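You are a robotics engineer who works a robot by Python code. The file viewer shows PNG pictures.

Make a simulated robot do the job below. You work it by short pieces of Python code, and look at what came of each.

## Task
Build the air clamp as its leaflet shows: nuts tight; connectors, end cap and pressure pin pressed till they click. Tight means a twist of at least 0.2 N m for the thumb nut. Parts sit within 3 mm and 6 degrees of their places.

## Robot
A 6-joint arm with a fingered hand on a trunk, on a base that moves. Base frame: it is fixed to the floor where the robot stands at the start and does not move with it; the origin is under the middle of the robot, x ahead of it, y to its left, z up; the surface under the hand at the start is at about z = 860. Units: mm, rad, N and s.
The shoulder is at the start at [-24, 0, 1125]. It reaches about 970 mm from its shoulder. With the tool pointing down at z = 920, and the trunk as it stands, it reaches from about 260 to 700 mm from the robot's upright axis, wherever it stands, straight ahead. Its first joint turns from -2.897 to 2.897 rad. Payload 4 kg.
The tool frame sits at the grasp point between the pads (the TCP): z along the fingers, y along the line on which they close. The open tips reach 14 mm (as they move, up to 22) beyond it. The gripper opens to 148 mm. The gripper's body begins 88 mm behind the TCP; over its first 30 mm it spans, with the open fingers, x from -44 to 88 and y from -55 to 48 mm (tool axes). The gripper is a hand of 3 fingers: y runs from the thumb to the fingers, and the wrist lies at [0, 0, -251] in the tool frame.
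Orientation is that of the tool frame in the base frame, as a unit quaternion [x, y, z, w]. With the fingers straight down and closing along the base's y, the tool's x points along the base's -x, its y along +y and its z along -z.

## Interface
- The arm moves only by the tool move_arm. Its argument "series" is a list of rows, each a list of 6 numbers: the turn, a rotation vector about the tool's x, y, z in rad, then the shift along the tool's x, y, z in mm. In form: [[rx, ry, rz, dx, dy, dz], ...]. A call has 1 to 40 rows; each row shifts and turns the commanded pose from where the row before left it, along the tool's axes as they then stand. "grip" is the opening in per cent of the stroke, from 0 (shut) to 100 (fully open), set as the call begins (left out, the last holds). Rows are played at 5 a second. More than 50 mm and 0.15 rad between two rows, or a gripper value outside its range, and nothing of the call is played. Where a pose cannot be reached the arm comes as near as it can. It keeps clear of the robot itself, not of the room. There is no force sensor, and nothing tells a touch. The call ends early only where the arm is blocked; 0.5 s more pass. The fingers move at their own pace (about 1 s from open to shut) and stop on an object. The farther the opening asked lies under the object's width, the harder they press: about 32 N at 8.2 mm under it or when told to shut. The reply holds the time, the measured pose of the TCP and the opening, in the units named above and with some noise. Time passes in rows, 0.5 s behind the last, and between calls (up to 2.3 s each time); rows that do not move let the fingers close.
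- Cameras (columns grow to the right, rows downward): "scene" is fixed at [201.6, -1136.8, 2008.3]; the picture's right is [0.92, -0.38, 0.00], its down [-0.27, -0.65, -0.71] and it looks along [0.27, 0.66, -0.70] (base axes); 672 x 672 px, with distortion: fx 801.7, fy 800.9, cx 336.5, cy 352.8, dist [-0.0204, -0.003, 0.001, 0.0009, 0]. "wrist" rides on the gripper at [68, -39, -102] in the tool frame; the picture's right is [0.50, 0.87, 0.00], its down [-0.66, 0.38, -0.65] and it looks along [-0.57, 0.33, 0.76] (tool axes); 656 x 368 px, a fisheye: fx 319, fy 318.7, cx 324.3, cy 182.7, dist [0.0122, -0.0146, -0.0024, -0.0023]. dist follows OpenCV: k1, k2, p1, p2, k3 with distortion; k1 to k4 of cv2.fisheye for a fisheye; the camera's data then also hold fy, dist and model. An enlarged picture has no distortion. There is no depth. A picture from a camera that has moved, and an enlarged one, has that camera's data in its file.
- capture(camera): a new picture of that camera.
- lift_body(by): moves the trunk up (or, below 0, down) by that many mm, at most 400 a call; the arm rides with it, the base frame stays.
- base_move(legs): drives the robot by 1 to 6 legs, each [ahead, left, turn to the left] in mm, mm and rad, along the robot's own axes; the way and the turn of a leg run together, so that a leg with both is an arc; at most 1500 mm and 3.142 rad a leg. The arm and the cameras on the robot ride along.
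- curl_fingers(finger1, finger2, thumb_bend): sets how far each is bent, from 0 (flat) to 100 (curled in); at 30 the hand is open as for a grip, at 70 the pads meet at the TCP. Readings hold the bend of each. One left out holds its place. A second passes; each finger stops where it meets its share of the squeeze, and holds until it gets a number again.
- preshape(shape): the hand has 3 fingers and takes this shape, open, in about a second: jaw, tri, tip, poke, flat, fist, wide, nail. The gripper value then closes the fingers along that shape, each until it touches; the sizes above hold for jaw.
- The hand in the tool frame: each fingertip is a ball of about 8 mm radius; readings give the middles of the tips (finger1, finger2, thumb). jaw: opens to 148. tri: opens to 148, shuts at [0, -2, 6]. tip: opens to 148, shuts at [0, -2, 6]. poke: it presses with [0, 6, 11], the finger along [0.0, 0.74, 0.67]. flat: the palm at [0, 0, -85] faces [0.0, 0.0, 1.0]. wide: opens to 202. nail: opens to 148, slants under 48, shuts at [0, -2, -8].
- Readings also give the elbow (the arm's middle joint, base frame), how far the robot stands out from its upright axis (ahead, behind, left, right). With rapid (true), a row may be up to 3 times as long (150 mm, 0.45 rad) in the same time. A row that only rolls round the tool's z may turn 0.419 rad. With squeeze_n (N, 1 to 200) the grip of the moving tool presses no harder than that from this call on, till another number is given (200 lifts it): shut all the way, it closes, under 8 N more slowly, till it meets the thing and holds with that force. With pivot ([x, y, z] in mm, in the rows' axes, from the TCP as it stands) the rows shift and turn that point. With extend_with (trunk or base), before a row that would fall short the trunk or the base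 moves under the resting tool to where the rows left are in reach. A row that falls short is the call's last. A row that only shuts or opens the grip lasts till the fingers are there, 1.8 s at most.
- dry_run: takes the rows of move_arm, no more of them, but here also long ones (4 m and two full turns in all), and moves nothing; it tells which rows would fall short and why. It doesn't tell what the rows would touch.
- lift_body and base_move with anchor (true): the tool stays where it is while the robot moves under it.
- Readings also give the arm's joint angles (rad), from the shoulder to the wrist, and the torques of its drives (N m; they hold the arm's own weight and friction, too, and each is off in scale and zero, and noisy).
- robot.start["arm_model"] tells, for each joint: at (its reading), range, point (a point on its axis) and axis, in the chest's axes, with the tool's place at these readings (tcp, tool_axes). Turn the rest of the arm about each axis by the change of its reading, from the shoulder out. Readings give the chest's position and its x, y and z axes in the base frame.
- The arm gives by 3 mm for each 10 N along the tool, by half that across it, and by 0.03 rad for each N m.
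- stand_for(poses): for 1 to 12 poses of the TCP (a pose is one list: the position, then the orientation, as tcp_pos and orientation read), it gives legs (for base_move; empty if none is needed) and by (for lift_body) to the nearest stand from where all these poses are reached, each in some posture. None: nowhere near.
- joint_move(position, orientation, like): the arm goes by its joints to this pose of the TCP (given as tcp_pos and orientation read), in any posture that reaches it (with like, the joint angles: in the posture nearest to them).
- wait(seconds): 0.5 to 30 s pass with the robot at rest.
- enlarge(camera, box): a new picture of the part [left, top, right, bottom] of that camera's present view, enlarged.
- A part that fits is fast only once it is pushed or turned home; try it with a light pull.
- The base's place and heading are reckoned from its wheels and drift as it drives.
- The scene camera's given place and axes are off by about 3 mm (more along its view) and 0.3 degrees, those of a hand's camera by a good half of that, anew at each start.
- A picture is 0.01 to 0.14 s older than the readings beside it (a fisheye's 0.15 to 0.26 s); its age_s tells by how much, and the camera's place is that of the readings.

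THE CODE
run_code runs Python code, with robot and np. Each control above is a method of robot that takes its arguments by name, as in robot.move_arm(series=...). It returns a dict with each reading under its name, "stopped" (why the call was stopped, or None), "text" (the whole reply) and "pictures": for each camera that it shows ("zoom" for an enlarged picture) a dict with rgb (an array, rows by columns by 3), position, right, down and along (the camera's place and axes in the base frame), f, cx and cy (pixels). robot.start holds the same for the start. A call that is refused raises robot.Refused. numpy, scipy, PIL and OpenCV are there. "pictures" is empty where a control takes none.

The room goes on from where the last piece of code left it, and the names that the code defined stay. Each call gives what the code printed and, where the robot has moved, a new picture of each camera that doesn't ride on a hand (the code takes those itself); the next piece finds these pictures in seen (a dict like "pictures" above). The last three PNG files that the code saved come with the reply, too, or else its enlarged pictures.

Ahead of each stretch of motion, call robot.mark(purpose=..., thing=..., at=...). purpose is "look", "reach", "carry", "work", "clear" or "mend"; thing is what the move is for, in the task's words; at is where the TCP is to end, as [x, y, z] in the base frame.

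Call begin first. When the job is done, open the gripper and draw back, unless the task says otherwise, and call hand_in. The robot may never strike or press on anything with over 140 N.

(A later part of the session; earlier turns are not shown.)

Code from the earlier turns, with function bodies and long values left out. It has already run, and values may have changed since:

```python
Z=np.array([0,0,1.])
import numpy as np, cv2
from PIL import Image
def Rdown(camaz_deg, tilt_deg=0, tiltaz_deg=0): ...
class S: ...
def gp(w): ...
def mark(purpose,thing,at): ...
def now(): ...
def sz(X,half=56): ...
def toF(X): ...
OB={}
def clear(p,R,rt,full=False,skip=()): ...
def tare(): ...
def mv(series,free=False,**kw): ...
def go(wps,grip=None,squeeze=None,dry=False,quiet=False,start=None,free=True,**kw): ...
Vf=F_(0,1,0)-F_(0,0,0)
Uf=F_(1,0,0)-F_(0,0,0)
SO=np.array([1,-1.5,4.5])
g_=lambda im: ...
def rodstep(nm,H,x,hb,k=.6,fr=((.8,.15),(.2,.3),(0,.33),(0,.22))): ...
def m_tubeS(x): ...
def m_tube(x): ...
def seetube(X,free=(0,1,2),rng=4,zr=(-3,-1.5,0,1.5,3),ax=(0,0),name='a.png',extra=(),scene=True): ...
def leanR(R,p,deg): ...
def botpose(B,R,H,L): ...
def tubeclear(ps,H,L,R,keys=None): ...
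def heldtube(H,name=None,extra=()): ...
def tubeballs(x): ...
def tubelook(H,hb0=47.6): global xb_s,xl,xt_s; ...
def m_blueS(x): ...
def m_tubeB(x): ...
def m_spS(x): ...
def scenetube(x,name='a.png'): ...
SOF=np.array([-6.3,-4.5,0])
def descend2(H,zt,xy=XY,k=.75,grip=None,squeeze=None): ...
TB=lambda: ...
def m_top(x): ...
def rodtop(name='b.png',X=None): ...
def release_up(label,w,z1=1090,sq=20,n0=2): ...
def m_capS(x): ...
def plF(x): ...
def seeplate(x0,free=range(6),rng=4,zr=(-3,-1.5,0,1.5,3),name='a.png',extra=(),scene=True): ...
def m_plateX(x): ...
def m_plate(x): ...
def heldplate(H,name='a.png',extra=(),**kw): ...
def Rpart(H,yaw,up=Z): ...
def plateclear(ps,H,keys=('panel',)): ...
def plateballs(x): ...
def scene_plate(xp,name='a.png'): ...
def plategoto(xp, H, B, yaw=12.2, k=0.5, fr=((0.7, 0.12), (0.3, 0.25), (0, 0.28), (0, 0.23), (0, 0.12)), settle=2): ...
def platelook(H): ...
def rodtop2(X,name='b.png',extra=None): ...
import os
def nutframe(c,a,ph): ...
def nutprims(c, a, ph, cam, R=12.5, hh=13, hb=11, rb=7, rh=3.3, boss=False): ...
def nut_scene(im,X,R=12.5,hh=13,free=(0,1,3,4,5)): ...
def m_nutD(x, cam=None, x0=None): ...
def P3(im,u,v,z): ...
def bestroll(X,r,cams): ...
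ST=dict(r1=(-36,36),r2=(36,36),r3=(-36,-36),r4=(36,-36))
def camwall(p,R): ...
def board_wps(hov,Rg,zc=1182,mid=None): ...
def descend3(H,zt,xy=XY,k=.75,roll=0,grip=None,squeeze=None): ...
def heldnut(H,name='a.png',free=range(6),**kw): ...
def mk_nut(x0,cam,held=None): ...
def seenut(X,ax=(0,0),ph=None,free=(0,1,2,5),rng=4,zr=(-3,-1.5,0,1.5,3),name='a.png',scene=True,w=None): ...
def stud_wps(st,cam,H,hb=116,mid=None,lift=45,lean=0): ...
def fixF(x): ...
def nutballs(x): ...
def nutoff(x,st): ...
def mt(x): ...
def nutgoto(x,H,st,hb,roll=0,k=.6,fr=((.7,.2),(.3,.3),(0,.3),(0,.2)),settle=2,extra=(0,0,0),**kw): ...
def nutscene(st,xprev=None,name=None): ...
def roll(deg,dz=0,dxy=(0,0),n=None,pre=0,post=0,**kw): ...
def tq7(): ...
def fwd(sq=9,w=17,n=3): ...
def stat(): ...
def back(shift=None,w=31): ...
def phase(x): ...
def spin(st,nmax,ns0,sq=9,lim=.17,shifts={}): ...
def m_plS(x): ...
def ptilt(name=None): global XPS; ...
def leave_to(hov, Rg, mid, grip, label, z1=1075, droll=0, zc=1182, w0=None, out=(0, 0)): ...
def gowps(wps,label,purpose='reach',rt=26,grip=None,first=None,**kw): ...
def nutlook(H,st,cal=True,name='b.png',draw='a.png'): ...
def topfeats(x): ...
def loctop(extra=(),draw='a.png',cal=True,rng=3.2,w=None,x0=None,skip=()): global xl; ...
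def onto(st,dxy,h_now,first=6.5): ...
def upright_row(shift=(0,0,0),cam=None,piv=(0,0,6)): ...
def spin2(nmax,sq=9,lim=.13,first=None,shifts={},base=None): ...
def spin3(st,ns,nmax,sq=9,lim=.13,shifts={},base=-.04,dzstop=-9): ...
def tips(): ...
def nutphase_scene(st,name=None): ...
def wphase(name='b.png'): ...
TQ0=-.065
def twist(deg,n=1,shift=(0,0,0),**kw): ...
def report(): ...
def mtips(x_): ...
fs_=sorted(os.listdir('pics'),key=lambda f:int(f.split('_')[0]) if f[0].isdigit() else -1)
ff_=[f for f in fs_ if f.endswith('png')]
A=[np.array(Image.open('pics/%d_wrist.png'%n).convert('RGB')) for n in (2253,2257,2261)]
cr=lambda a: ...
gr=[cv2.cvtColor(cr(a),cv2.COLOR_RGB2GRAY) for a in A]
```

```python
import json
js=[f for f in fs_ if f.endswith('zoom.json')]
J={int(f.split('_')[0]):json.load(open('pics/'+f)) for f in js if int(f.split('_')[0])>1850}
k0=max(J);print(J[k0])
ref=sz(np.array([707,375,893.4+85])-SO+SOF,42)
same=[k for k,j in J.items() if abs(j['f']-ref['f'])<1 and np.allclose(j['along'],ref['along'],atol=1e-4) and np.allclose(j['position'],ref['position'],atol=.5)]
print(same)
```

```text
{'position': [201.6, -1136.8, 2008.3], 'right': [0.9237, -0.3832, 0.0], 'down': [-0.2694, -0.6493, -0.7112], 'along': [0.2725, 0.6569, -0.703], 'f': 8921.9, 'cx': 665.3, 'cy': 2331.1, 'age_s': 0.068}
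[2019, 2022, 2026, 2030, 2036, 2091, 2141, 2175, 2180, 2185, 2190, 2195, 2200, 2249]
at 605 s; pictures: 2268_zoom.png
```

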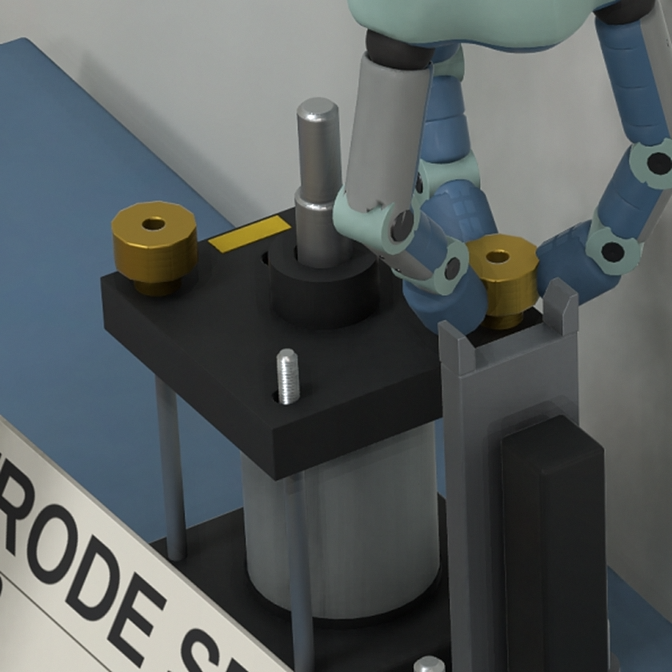

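```python
ks=[2030,2036,2091,2141,2175,2200,2249,2268]
I={k:np.array(Image.open('pics/%d_zoom.png'%k).convert('RGB')) for k in ks}
def cut(a,b,s=4): return cv2.resize(g_(a)[b[1]:b[3],b[0]:b[2]],None,fx=s,fy=s,interpolation=cv2.INTER_CUBIC)
r1=[cut(I[k],(96,192,212,342)) for k in ks]
for a in r1: a[::40,:,0]=255
Image.fromarray(np.vstack([np.hstack(r1[:4]),np.hstack(r1[4:])])).save('a.png')
def shiftof(a,b,box):
    A=cv2.cvtColor(a,cv2.COLOR_RGB2GRAY)[box[1]:box[3],box[0]:box[2]].astype(np.float32);B=cv2.cvtColor(b,cv2.COLOR_RGB2GRAY)[box[1]:box[3],box[0]:box[2]].astype(np.float32)
    W=np.eye(2,3,dtype=np.float32);cv2.findTransformECC(A,B,W,cv2.MOTION_TRANSLATION,(3,100,1e-6));return (W[:,2]).round(2)
for k in ks: print(k,'r1 hole',shiftof(I[2036],I[k],(138,212,170,236)),'plate corner',shiftof(I[2036],I[k],(255,455,300,490)),'stud',shiftof(I[2036],I[k],(272,342,304,372)),'left corner',shiftof(I[2036],I[k],(98,312,140,356)))
```

```text
2030 r1 hole [0.18 0.44] plate corner [-0.28 -0.49] stud [-0.   -0.02] left corner [0.18 0.98]
2036 r1 hole [-0.  0.] plate corner [-0. -0.] stud [-0. -0.] left corner [0. 0.]
2091 r1 hole [-0.32 -0.07] plate corner [ 0.98 -0.98] stud [-0.3  -0.53] left corner [-0.02  0.67]
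2141 r1 hole [-0.35 -0.07] plate corner [ 1.22 -1.07] stud [-0.35 -0.43] left corner [-0.21  0.66]
2175 r1 hole [-0.36 -0.15] plate corner [-0.27  0.3 ] stud [-0.37 -0.48] left corner [-4.09  1.53]
2200 r1 hole [-0.39 -0.22] plate corner [-0.79  1.11] stud [-0.39 -0.51] left corner [-3.54  0.75]
2249 r1 hole [-0.56 -0.51] plate corner [-0.9  1. ] stud [-0.56 -0.57] left corner [-3.71  0.35]
2268 r1 hole [-0.47 -0.21] plate corner [-0.89  1.16] stud [-0.55 -0.54] left corner [-3.6   0.72]
at 605 s; pictures: a.png
```

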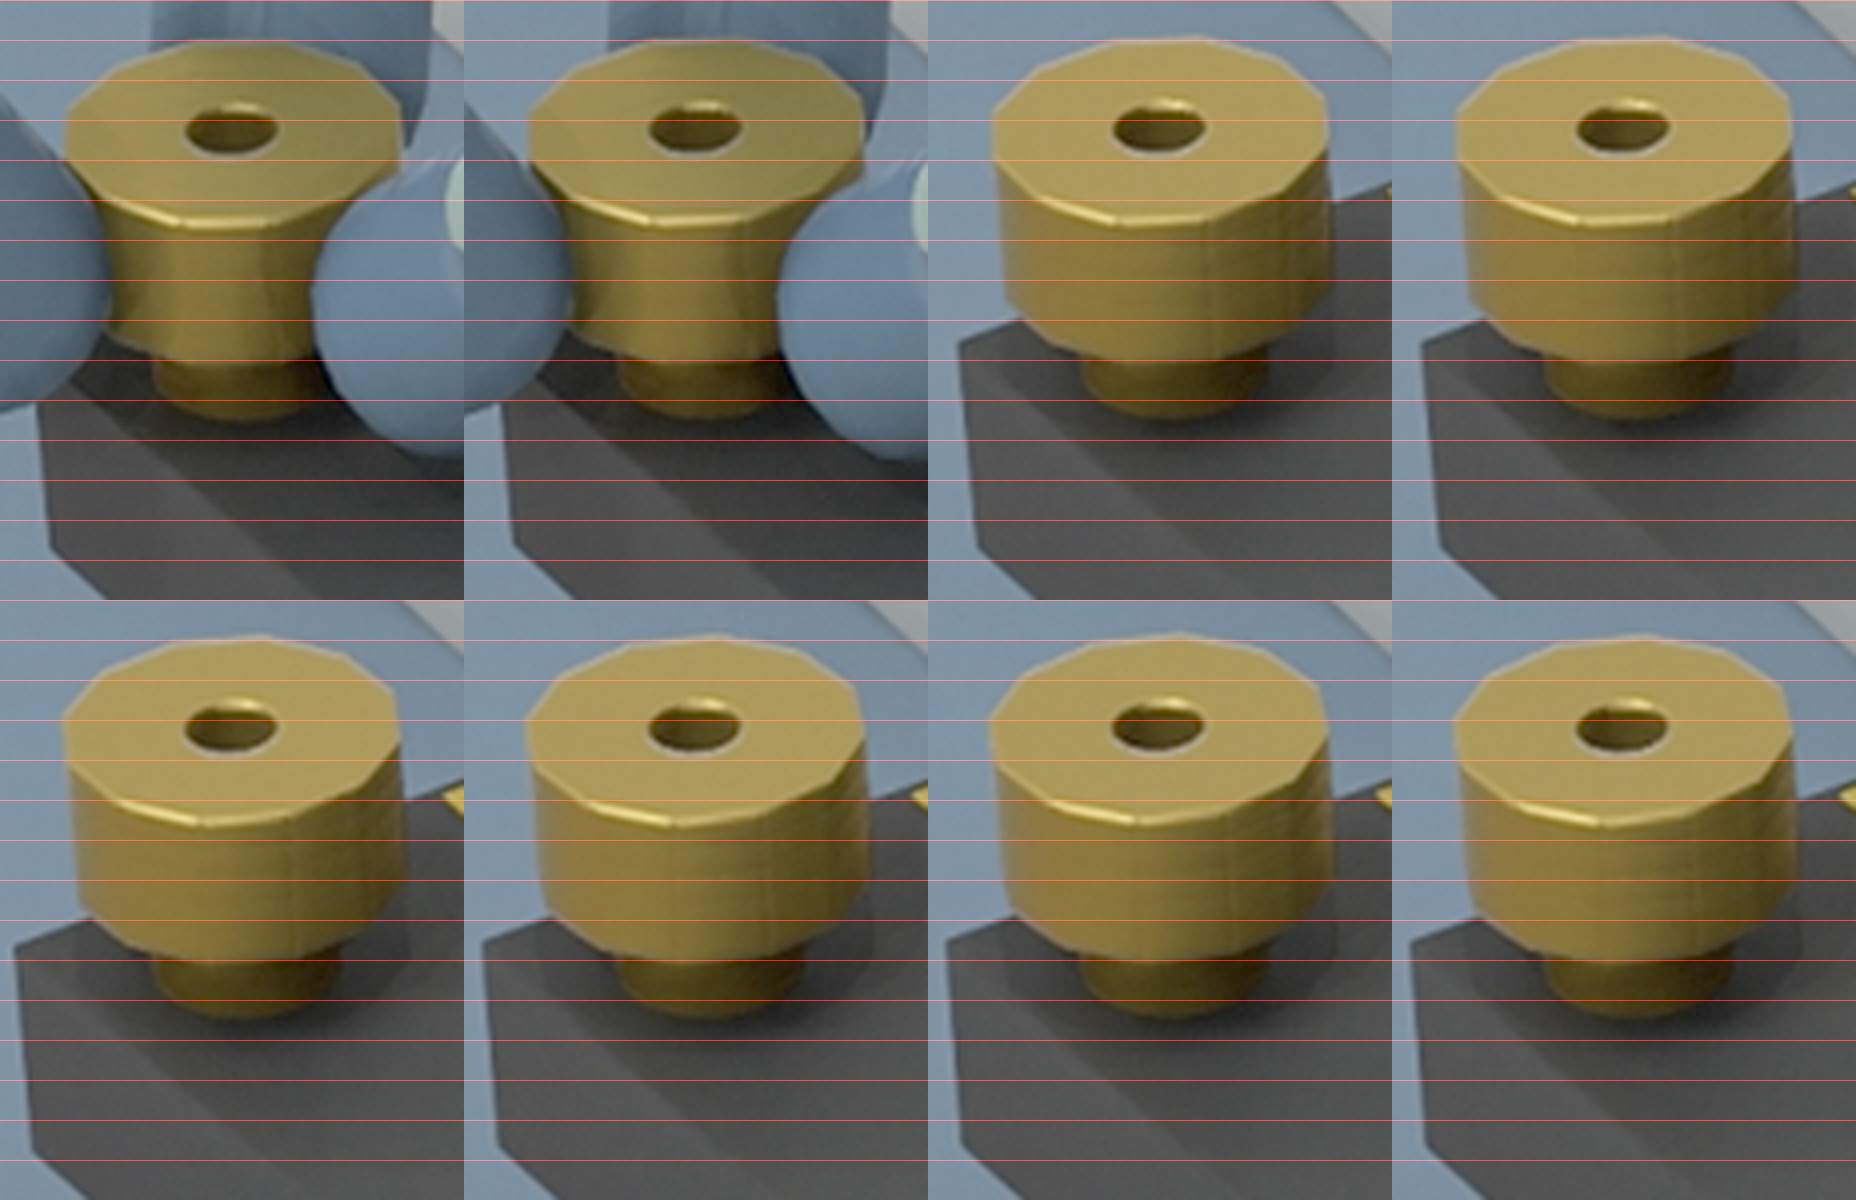

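```python
for i in range(4):
    twist(4,shift=(0,.5,0))
    T_=tips()
    if T_[0,0]<8 or T_[1,0]>-6: break
```

```text
t 606.3 cam 146.3 twist 0.21 F tool [-3.2  2.2  1.9] phase 5.6 nut [-2.6 -0.1 -0.1] lead [  4. -19.   6.] w 27.6
t 606.9 cam 142.6 twist 0.32 F tool [-3.4  2.5  3.2] phase 4.1 nut [-2.7 -0.2 -0.1] lead [  5. -20.   7.] w 27.8
t 607.5 cam 138.5 twist 0.35 F tool [-4.   2.5  2.5] phase 3.2 nut [-2.8 -0.6 -0.3] lead [  2. -21.   7.] w 27.8
t 608.1 cam 134.5 twist 0.48 F tool [-6.3  3.3  2.8] phase 4.8 nut [-1.9 -0.1 -0.2] lead [-4. -2.  4.] w 27.8
at 608 s; pictures: scene, b.png
```

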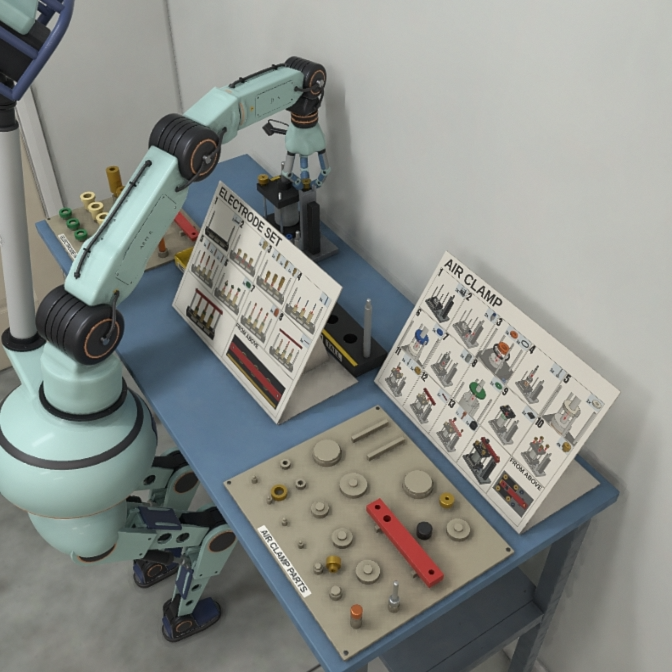

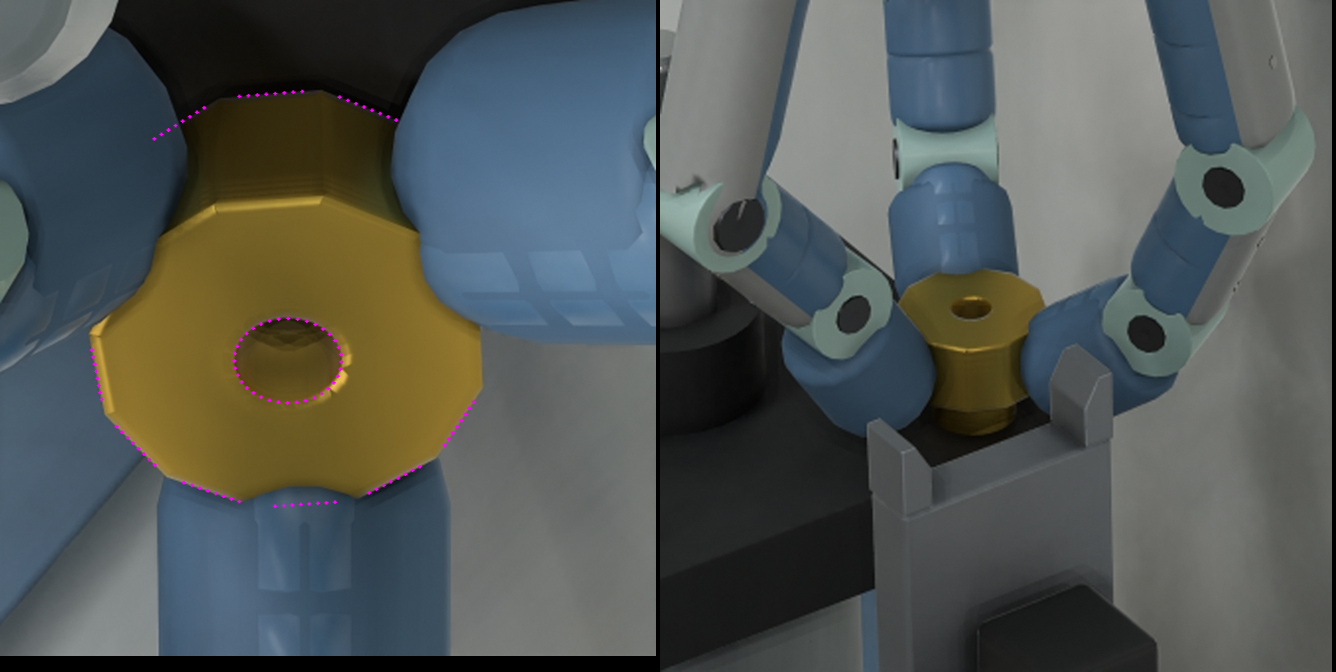

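```python
DONE=['r1','r4']
OB['n4']=np.array([[ST['r4'][0]+8*np.cos(t),ST['r4'][1]+8*np.sin(t),h,4.5] for t in np.arange(0,6.28,.5) for h in (105,110)])
mark('clear','thumb nut',S.cmd[0])
mv([[0]*6]*2,grip=gp(38),squeeze_n=200);print(tips().round(0).tolist(),wphase(None))
p_,R_=S.cmd;Rt=Rdown(112);pt=np.array([663.4,401.6,1008.4])
wps=[(p_+Z*40,R_),(p_+Z*74-Uf*8+Vf*8,Rdown(130)),(pt+Z*76+Uf*10-Vf*10,Rdown(115)),(pt+Z*36,Rt),(pt,Rt)]
ps,qs=go(wps,dry=True,step=30,acc=12,blend=16)
print([(np.round(toF(p)).tolist(),clear(p,R,26,full=True,skip=('n1','n4','r1','r4'))[0]) for p,R in ps])
```

```text
[[18.0, 8.0, 4.0], [-20.0, 10.0, 4.0], [-0.0, -22.0, 4.0]] (np.float64(5.592526586453532), array([-4.06,  0.67,  0.85]))
ik err 0.0 margins [2.35, 1.4, 0.61, 2.77, 0.33, 2.16] end [-0.51, 0.49, 0.0, 1.15, -0.09, 1.34, 0.84] rows 10
every row is in reach
[([37.0, -34.0, 115.0], (11.3, 'boss', 'th')), ([37.0, -34.0, 126.0], (14.2, 'boss', 'th')), ([37.0, -34.0, 148.0], (19.8, 'rod', 'th')), ([33.0, -29.0, 174.0], (18.8, 'rod', 'th')), ([21.0, -18.0, 189.0], (19.7, 'rod', 'th')), ([1.0, 1.0, 190.0], (25.5, 'rod', 'f2')), ([-19.0, 19.0, 190.0], (19.5, 'rod', 'f2')), ([-31.0, 30.0, 174.0], (15.0, 'rod', 'f2')), ([-36.0, 35.0, 148.0], (15.1, 'rod', 'f2')), ([-36.0, 35.0, 126.0], (11.4, 'boss', 'f2')), ([-36.0, 35.0, 115.0], (7.9, 'boss', 'f2'))]
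at 610 s; pictures: scene, 2288_zoom.png
```

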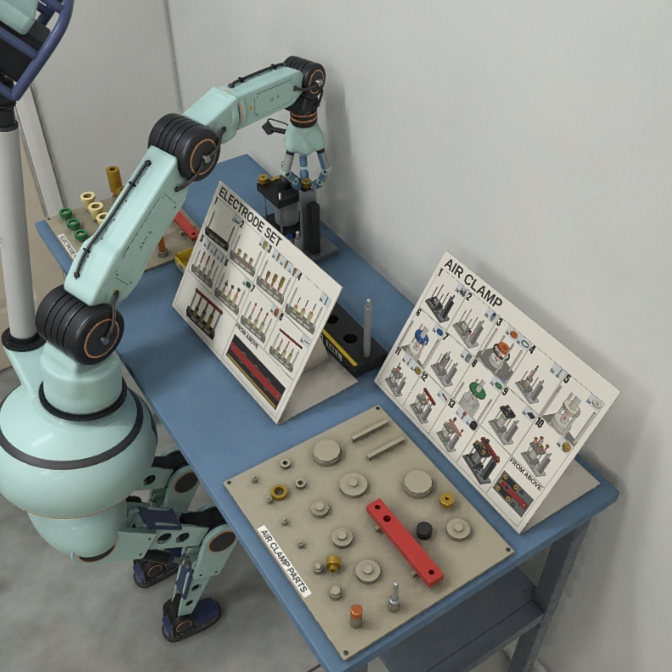

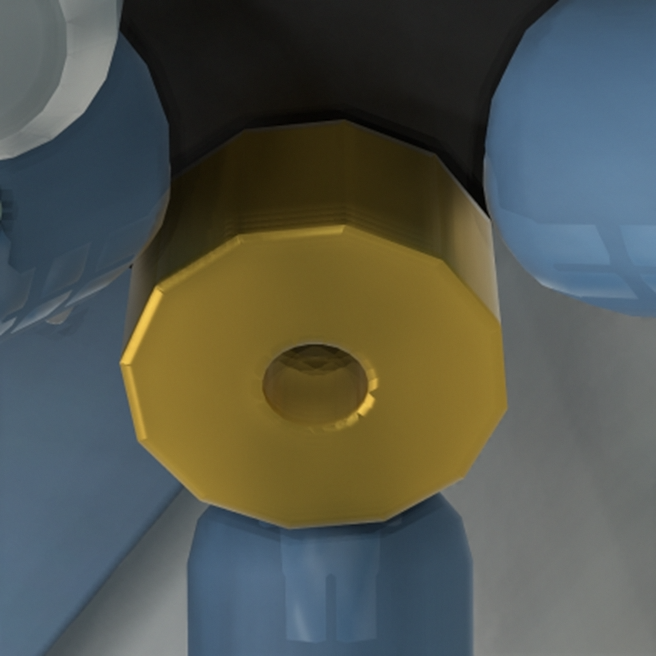

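```python
mark('reach','thumb nut',pt)
go(wps,grip=gp(43),step=30,acc=12,blend=16);now();tare();print(tips().round(0).tolist(),S.r['width'],S.r['joint torques'][6])
H,pv,x=seenut(np.array([663.6,402.4,1008.5]),rng=3)
```

```text
at [ 660.8  403.4 1007.6] err [-2.6  1.8 -0.8] rot err [-5.0, -4.0, 2.0] cmd err [-0.2  0.  -0.1] w 43.0 t 611.9
[[26.0, 14.0, 6.0], [-26.0, 15.0, 6.0], [0.0, -30.0, 6.0]] 43.0 -0.11
fit [663.69, 403.26, 1008.29, 0.0, 0.0, 2.96] sd [0.01, 0.01, 0.02, 0.11] n 124 / 124 inl 124 med 0.009
in tool [ 0.36  2.97 -0.49] [-0.002, 0.002, -1.0] t 612.4
at 612 s; pictures: scene, a.png
```

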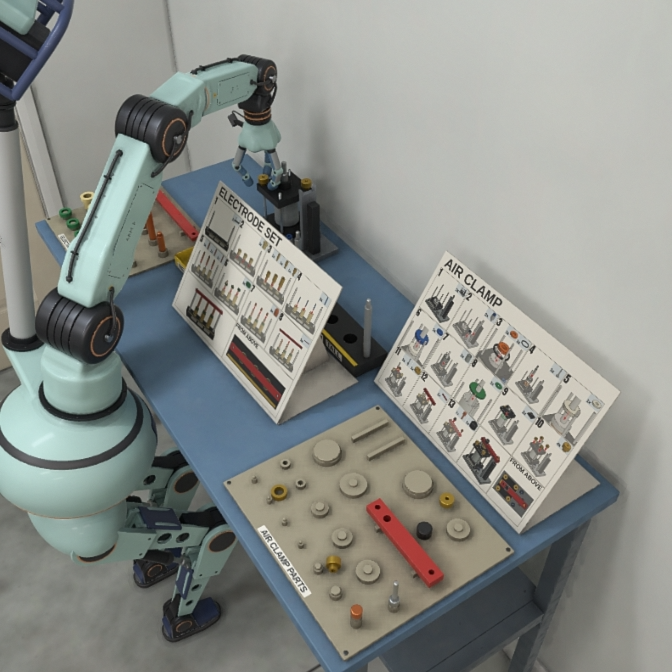

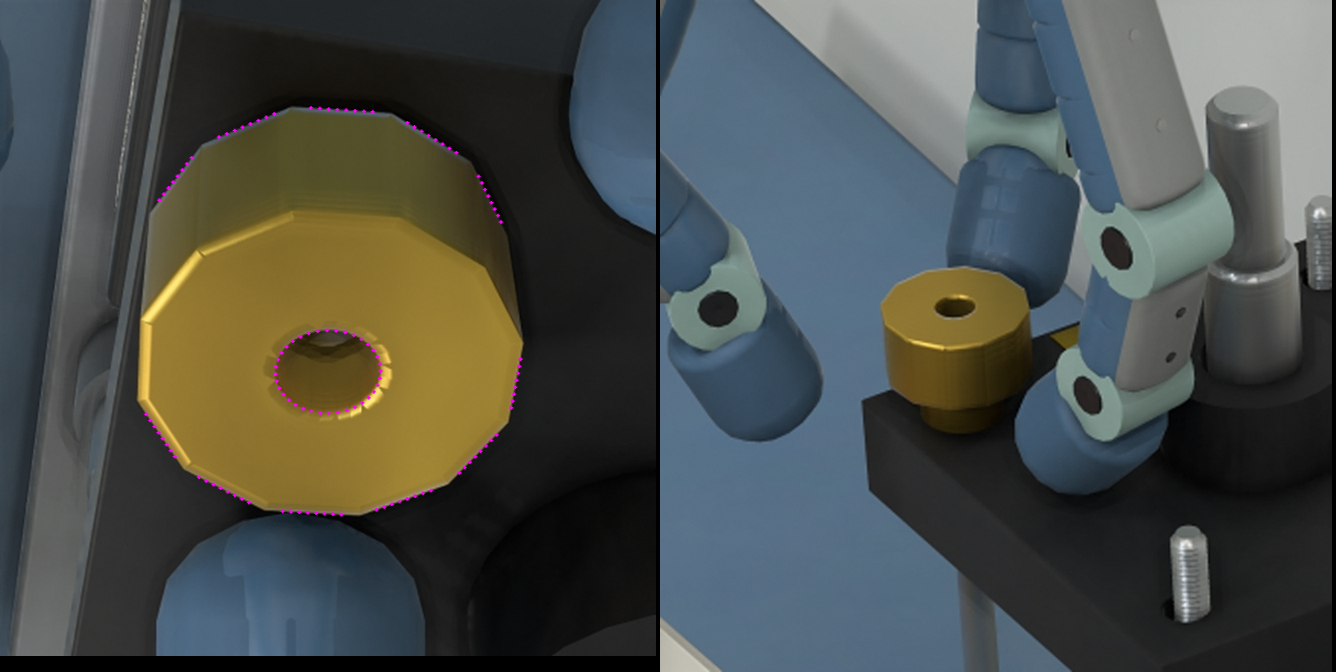

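```python
import inspect
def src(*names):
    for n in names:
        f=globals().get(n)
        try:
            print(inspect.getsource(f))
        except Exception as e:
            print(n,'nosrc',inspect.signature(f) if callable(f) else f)
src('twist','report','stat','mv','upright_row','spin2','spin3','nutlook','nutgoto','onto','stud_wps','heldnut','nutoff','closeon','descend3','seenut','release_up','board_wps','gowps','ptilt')
```

```text
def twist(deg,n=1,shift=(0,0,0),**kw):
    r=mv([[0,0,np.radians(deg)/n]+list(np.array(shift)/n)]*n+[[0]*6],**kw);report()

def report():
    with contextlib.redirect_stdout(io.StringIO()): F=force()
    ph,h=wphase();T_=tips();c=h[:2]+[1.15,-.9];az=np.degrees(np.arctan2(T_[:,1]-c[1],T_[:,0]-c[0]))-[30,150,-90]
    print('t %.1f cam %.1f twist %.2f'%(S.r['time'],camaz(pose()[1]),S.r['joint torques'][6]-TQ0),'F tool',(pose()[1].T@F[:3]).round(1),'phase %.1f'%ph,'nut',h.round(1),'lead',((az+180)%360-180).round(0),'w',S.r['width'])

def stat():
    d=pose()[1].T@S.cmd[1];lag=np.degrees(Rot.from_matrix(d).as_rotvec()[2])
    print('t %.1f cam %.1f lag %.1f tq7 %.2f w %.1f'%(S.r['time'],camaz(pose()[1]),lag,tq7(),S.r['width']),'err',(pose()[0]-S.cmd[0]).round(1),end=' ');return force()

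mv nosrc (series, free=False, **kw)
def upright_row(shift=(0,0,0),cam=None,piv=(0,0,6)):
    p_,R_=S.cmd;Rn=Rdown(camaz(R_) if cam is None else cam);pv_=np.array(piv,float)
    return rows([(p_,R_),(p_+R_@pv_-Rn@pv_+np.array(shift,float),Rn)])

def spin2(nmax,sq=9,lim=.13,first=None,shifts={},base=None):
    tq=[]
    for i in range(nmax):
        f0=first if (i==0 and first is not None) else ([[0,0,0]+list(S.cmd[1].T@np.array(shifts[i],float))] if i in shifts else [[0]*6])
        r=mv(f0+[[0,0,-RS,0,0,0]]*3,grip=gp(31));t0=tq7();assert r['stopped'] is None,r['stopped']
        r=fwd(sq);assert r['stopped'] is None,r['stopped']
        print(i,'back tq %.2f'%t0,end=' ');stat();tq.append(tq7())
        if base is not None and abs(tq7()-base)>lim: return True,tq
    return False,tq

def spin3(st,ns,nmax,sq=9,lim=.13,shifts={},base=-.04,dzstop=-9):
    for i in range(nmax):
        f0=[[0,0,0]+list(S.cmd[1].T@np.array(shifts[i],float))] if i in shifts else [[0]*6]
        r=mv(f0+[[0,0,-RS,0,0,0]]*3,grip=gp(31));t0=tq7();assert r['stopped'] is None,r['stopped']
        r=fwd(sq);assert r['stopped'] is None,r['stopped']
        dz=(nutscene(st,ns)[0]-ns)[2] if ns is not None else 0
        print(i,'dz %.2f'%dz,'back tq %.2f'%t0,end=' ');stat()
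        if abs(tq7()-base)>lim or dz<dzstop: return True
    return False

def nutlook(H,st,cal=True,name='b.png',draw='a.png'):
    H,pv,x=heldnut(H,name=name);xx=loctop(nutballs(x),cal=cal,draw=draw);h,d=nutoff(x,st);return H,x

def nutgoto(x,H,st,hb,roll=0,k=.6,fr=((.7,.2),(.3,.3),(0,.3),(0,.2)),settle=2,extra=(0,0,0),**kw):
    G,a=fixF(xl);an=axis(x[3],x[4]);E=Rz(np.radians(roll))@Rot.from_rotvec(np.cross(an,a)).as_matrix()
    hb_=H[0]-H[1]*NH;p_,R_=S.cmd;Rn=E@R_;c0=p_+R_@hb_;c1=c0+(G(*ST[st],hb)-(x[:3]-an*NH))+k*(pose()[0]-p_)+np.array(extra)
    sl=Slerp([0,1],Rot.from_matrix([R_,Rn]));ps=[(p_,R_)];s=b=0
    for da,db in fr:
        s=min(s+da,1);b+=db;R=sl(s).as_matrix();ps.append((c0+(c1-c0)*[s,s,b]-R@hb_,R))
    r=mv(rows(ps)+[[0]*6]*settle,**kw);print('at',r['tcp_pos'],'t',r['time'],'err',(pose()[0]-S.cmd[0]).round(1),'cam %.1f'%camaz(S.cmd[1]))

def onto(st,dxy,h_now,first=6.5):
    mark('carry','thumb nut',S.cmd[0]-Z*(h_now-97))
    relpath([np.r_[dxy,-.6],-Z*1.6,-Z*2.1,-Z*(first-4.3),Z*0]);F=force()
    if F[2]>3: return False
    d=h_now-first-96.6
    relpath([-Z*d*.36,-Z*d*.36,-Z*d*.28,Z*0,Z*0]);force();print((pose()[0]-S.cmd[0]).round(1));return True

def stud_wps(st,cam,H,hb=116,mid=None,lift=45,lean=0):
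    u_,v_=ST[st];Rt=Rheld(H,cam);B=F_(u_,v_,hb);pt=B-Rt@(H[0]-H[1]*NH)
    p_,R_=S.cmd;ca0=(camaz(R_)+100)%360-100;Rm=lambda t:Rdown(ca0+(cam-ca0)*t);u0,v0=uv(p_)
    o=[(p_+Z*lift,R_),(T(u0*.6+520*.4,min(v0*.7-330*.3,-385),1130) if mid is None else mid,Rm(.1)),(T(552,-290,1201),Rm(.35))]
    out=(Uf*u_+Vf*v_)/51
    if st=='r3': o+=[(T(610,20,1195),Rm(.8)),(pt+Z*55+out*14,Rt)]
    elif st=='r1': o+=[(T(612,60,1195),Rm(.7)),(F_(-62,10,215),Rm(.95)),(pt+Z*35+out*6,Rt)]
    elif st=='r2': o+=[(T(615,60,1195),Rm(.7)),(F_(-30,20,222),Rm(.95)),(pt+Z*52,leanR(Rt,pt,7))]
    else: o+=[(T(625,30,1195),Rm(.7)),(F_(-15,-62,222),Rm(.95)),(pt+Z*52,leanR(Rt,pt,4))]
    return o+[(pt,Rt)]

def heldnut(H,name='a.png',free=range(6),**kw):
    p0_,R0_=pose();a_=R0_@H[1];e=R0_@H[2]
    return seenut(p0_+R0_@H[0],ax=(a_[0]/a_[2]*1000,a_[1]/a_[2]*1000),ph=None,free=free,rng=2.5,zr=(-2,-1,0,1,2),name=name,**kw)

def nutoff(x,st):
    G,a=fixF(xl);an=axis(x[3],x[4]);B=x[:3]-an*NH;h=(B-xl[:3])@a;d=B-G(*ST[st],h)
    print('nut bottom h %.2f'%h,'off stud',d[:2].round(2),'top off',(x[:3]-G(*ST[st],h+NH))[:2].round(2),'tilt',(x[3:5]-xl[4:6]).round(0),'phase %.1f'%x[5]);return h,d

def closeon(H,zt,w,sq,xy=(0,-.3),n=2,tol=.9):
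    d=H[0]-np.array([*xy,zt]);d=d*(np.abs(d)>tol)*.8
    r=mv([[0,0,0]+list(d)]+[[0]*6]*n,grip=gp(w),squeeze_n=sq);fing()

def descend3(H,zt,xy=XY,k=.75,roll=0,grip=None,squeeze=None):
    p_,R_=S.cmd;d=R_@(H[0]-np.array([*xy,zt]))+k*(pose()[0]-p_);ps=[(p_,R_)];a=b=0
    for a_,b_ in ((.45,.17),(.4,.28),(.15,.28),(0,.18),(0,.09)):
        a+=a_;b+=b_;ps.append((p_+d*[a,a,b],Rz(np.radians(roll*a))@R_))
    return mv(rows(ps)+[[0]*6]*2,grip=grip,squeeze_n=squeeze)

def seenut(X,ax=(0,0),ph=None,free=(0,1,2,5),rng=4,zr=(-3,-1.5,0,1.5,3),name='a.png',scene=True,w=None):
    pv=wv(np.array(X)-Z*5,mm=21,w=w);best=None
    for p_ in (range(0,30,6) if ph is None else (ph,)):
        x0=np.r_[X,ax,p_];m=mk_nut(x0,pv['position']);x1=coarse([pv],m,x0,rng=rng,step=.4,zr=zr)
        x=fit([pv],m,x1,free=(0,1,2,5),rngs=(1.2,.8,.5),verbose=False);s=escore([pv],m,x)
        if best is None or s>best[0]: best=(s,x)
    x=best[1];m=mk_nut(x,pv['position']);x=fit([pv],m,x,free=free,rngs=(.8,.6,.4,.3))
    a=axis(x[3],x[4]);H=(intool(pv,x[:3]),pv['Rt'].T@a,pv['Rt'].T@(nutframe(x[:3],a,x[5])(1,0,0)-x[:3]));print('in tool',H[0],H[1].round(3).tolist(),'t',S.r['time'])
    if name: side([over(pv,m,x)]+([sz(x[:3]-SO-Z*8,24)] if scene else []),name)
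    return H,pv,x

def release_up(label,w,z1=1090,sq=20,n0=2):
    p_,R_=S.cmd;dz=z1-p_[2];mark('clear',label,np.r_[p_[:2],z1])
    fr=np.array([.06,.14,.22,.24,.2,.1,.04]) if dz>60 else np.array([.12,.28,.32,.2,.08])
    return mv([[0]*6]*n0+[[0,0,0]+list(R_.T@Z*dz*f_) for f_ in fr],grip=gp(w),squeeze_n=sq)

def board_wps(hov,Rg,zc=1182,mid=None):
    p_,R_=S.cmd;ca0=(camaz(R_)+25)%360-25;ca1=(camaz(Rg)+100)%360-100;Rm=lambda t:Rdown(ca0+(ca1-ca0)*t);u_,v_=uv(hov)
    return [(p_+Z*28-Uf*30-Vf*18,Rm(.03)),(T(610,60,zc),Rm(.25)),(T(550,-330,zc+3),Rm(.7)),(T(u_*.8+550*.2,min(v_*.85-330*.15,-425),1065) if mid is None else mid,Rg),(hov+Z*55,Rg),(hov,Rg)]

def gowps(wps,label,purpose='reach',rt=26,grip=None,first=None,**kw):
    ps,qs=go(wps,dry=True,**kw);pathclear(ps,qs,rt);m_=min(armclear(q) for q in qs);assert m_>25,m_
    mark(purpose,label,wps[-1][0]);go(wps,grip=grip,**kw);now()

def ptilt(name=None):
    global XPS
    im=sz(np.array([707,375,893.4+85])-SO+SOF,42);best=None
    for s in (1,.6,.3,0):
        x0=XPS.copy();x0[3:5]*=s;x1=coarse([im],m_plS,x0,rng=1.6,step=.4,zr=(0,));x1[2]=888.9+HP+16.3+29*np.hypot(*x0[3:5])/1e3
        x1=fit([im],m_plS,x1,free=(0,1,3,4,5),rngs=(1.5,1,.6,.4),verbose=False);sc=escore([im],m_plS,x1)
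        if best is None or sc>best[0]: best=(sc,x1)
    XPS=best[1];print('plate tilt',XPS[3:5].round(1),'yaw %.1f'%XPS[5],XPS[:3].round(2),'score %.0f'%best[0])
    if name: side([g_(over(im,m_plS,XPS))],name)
at 612 s; pictures: none, as the robot has not moved
```

```python
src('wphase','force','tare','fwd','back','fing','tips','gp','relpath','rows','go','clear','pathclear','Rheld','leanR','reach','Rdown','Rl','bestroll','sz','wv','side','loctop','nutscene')
now();report()
print(S.r['text'])
```

```text
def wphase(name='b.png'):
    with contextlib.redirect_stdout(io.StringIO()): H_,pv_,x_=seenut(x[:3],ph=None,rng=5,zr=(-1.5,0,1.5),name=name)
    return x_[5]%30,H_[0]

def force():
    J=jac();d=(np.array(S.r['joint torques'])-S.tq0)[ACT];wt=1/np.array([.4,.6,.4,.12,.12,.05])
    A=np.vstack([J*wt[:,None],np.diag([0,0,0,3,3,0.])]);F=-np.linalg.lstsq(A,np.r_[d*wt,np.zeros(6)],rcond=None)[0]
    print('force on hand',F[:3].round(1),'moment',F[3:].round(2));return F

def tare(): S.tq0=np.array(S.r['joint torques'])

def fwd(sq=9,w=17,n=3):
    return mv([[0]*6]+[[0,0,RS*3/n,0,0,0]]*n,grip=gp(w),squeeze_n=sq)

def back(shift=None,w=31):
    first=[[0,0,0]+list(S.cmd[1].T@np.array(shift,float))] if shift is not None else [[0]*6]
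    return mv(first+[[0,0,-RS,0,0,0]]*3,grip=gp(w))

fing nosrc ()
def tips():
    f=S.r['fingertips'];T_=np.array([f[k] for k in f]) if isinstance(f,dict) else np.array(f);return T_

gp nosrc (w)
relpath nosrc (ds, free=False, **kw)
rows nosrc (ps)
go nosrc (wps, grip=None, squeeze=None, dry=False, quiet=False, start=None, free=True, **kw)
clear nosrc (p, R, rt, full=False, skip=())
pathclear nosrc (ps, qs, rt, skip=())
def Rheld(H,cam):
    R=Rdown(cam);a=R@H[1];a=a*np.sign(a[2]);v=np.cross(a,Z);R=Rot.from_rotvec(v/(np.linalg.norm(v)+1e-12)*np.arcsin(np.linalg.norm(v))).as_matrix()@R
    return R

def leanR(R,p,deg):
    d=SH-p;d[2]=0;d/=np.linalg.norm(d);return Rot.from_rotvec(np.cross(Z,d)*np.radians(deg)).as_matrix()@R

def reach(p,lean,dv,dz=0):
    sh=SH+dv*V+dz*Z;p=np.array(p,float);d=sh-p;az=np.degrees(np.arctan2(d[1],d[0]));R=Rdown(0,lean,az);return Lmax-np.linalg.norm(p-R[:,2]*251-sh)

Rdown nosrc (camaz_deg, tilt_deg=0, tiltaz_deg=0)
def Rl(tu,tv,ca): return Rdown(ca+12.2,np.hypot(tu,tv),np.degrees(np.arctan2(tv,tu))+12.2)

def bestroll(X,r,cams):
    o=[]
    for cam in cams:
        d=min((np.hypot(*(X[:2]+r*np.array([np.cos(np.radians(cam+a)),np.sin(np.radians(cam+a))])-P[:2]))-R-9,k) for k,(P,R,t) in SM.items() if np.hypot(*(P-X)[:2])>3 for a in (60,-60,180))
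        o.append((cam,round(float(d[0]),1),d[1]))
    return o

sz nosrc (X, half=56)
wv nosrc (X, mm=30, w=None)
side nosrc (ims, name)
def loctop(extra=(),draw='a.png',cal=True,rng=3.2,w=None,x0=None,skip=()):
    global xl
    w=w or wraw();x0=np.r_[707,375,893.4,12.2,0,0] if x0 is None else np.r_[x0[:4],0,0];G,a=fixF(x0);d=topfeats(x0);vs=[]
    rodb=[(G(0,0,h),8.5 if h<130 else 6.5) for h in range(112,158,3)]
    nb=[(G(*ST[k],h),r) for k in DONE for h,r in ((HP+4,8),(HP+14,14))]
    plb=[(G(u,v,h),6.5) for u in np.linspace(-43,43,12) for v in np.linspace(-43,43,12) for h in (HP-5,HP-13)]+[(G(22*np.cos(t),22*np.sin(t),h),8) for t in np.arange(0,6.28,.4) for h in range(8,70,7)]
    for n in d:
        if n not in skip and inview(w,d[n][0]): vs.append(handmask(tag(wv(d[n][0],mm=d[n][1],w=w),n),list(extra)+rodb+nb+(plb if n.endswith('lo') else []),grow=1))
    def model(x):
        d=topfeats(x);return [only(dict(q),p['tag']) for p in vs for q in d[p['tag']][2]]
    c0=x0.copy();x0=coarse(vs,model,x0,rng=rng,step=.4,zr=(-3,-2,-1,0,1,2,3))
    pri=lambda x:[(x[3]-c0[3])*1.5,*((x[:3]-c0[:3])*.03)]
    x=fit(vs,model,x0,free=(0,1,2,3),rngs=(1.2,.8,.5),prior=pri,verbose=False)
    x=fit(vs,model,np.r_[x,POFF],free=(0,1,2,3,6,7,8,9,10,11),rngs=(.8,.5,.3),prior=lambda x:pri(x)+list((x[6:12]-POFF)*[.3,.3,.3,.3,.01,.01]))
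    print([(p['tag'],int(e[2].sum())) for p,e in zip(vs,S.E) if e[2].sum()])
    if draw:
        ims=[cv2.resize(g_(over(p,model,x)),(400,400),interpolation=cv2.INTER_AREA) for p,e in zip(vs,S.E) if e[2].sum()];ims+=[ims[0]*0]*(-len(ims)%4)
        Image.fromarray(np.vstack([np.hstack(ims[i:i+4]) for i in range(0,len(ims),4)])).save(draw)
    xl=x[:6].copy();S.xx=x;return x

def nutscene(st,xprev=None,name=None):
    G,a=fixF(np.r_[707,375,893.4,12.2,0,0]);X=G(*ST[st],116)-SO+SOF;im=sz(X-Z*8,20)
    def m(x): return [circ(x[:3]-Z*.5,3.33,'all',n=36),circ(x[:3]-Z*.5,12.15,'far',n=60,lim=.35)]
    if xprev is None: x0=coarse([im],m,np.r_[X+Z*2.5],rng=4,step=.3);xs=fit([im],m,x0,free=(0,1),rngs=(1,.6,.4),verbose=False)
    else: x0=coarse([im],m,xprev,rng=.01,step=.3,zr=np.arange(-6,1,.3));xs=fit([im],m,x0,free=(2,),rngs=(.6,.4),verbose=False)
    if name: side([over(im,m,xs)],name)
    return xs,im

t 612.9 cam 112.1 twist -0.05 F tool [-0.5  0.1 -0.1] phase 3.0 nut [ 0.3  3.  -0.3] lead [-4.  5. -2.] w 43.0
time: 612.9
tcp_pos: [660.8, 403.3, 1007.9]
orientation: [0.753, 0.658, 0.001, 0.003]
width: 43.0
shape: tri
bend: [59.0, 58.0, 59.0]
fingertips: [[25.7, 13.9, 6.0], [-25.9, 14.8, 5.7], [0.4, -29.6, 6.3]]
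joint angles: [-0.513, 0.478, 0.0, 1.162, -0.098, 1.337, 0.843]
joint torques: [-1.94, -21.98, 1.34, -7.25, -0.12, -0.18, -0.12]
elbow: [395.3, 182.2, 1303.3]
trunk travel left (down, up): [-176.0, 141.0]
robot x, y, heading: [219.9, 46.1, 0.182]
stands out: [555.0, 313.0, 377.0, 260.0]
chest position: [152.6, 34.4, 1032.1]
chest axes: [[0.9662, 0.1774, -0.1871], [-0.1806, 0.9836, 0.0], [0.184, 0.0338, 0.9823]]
at 613 s; pictures: scene, b.png
```

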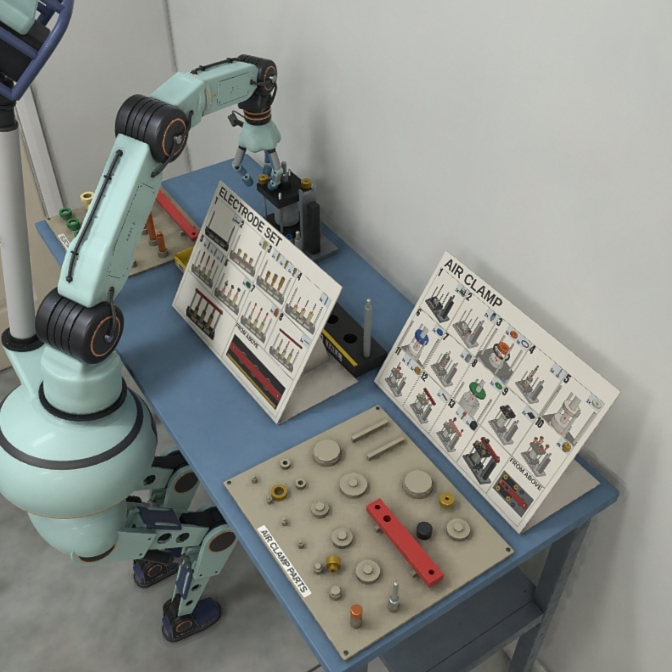

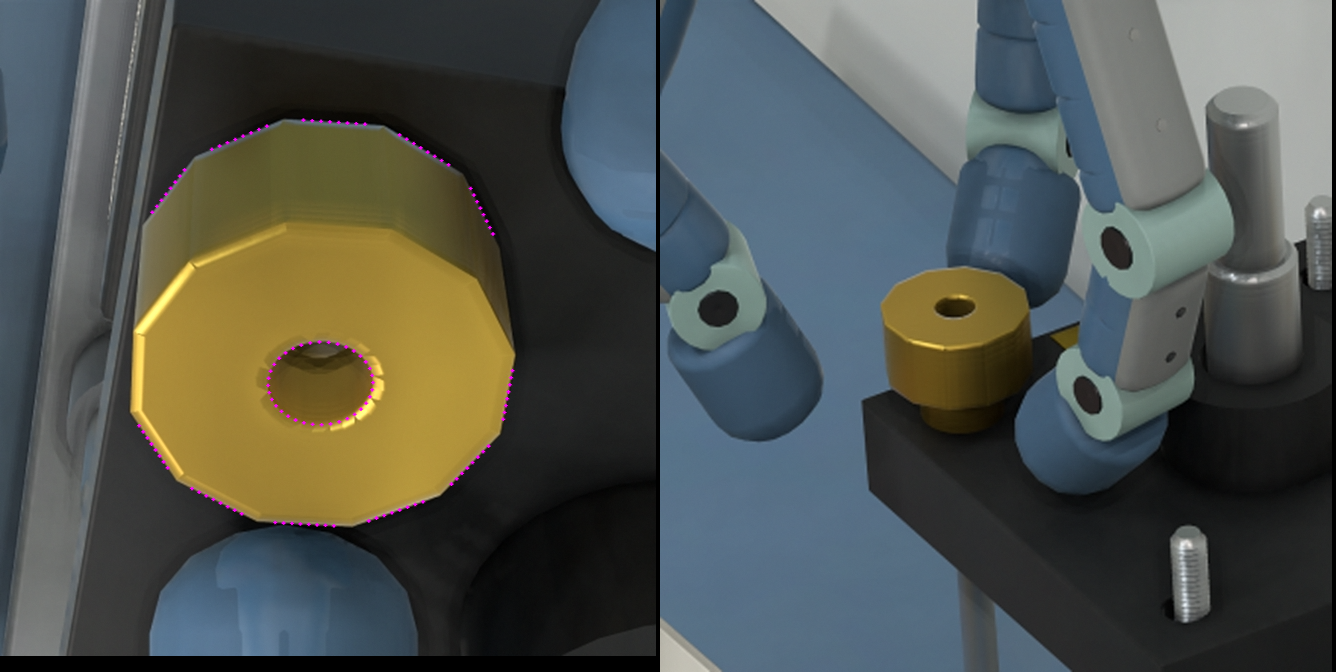

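```python
mark('work','thumb nut',S.cmd[0]+[1,2.2,0])
r=mv([[0,0,0]+list(S.cmd[1].T@np.array([1.0,2.2,0]))]+[[0]*6]*2,grip=gp(19.5),squeeze_n=200);report()
twist(8,shift=(1,0,0))
if S.r['joint torques'][6]-TQ0<.3: twist(5,shift=(1.5,0,0))
```

```text
t 614.0 cam 112.1 twist 0.01 F tool [-1.   1.2  0.1] phase 3.0 nut [-1.3  2.2  0.8] lead [-3.  6.  0.] w 24.3
t 614.9 cam 104.3 twist 0.04 F tool [-5.3 -0.2  0.5] phase 1.5 nut [-1.4  2.1  0.6] lead [-8.  2.  0.] w 24.3
t 615.5 cam 99.1 twist 0.09 F tool [-6.8 -0.   1.2] phase 24.0 nut [-1.7  1.9  0.7] lead [-6.  1.  1.] w 24.3
at 615 s; pictures: scene, b.png
```

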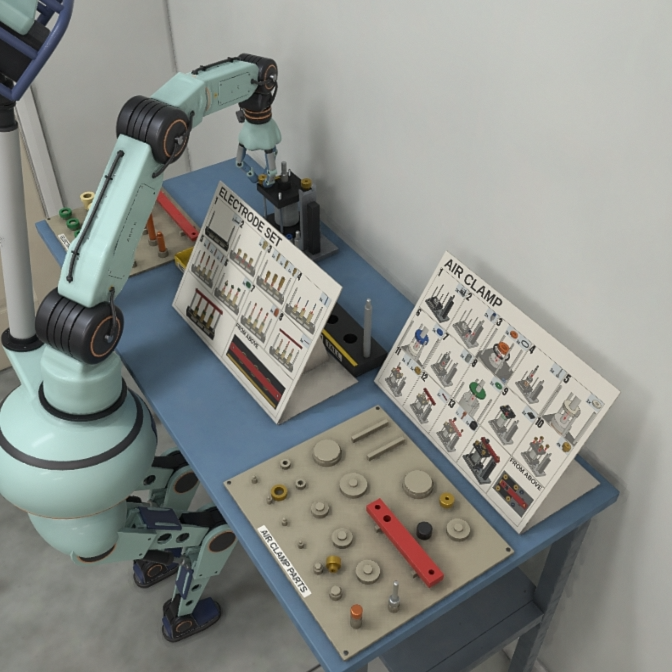

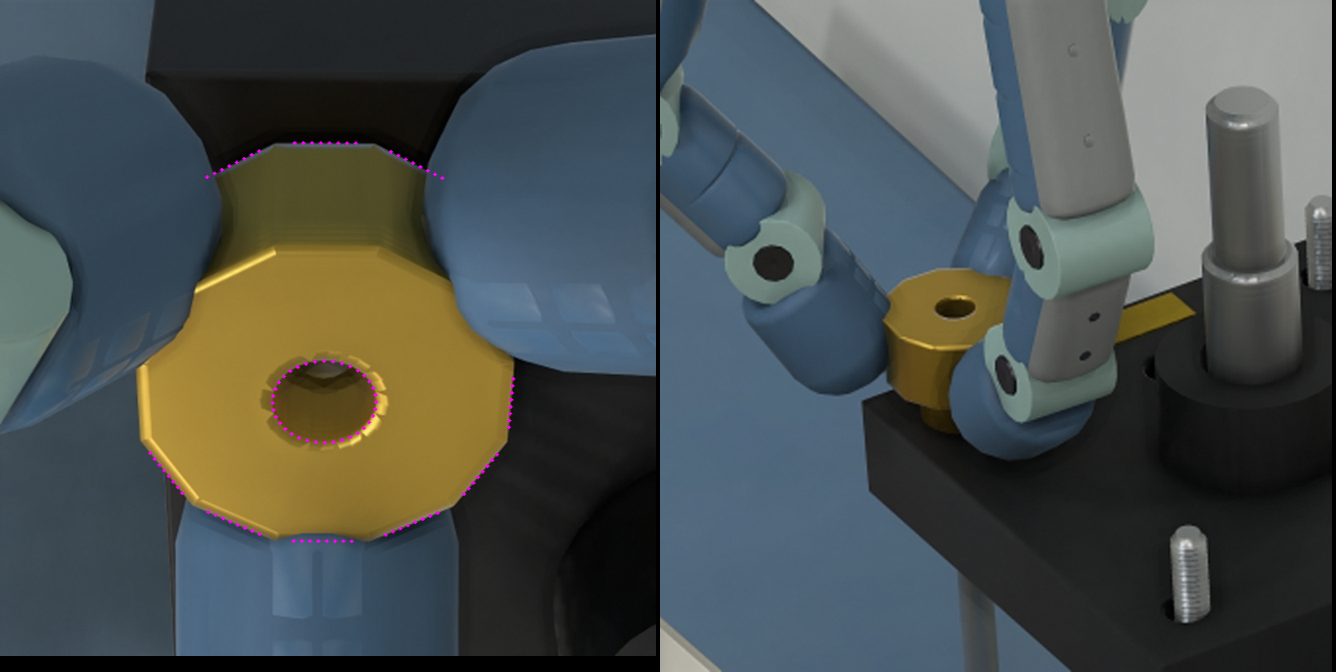

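```python
for i in range(5):
    twist(5,shift=(0,.3,0))
    if S.r['joint torques'][6]-TQ0>.33: break
```

```text
t 616.1 cam 94.4 twist 0.12 F tool [-7.7  0.8  1.4] phase 20.7 nut [-2.1  2.1  0.5] lead [-8.  1.  3.] w 24.5
t 616.7 cam 89.4 twist 0.12 F tool [-7.2  1.   1. ] phase 17.2 nut [-2.2  2.3  0.5] lead [-8. -1.  3.] w 24.7
t 617.6 cam 84.1 twist 0.14 F tool [-5.8  0.1  0.1] phase 11.5 nut [-2.3  2.1  0.7] lead [-8. -2.  3.] w 23.8
t 618.2 cam 79.3 twist 0.10 F tool [-5.8  0.6  0.1] phase 6.4 nut [-2.4  2.3  0.8] lead [-5.  4.  4.] w 24.1
t 618.7 cam 74.2 twist 0.04 F tool [-6.1  0.2  0.6] phase 2.2 nut [-2.4  2.2  0.8] lead [-5.  4.  4.] w 24.1
at 619 s; pictures: scene, b.png
```

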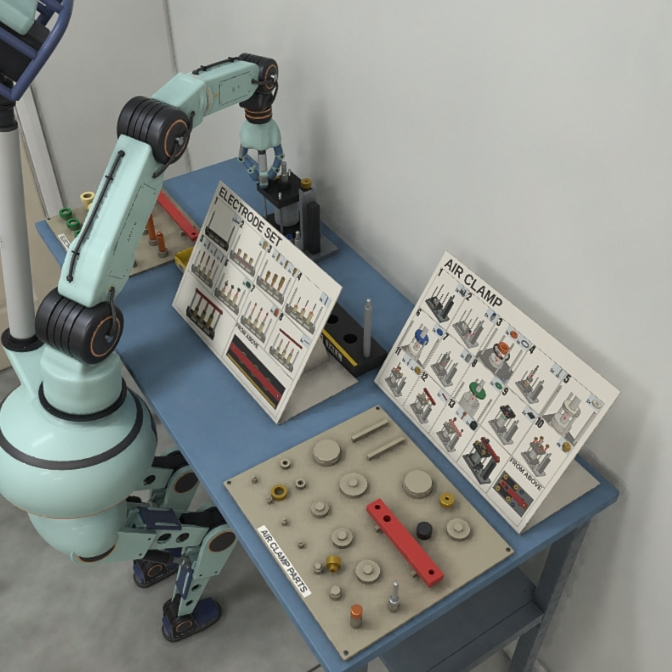

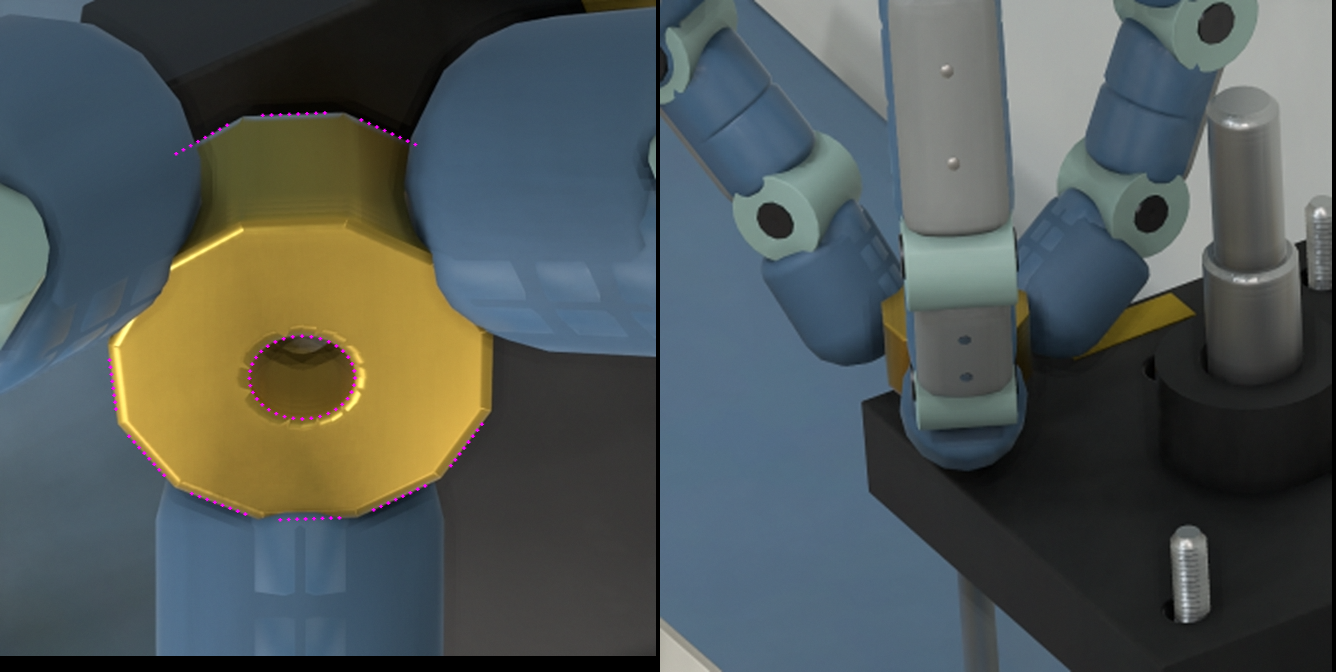

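```python
for i in range(3):
    twist(7.5,shift=(-.2,.3,0))
    if S.r['joint torques'][6]-TQ0>.33: break
ptilt('a.png')
```

```text
t 619.3 cam 66.9 twist 0.17 F tool [-3.6 -0.1  0.9] phase 24.9 nut [-2.3  2.2  0.7] lead [-5.  1.  3.] w 24.1
t 619.9 cam 59.4 twist 0.21 F tool [-3.4  0.4  0.1] phase 20.8 nut [-2.2  2.3  0.9] lead [-7. -1.  3.] w 24.2
t 620.5 cam 52.0 twist 0.20 F tool [-2.9 -0.1  0. ] phase 13.4 nut [-2.1  2.4  0.7] lead [-9. -7.  3.] w 24.1
plate tilt [2.4 4.1] yaw 12.4 [698.3  373.44 998.5 ] score 144
at 620 s; pictures: scene, b.png, a.png
```

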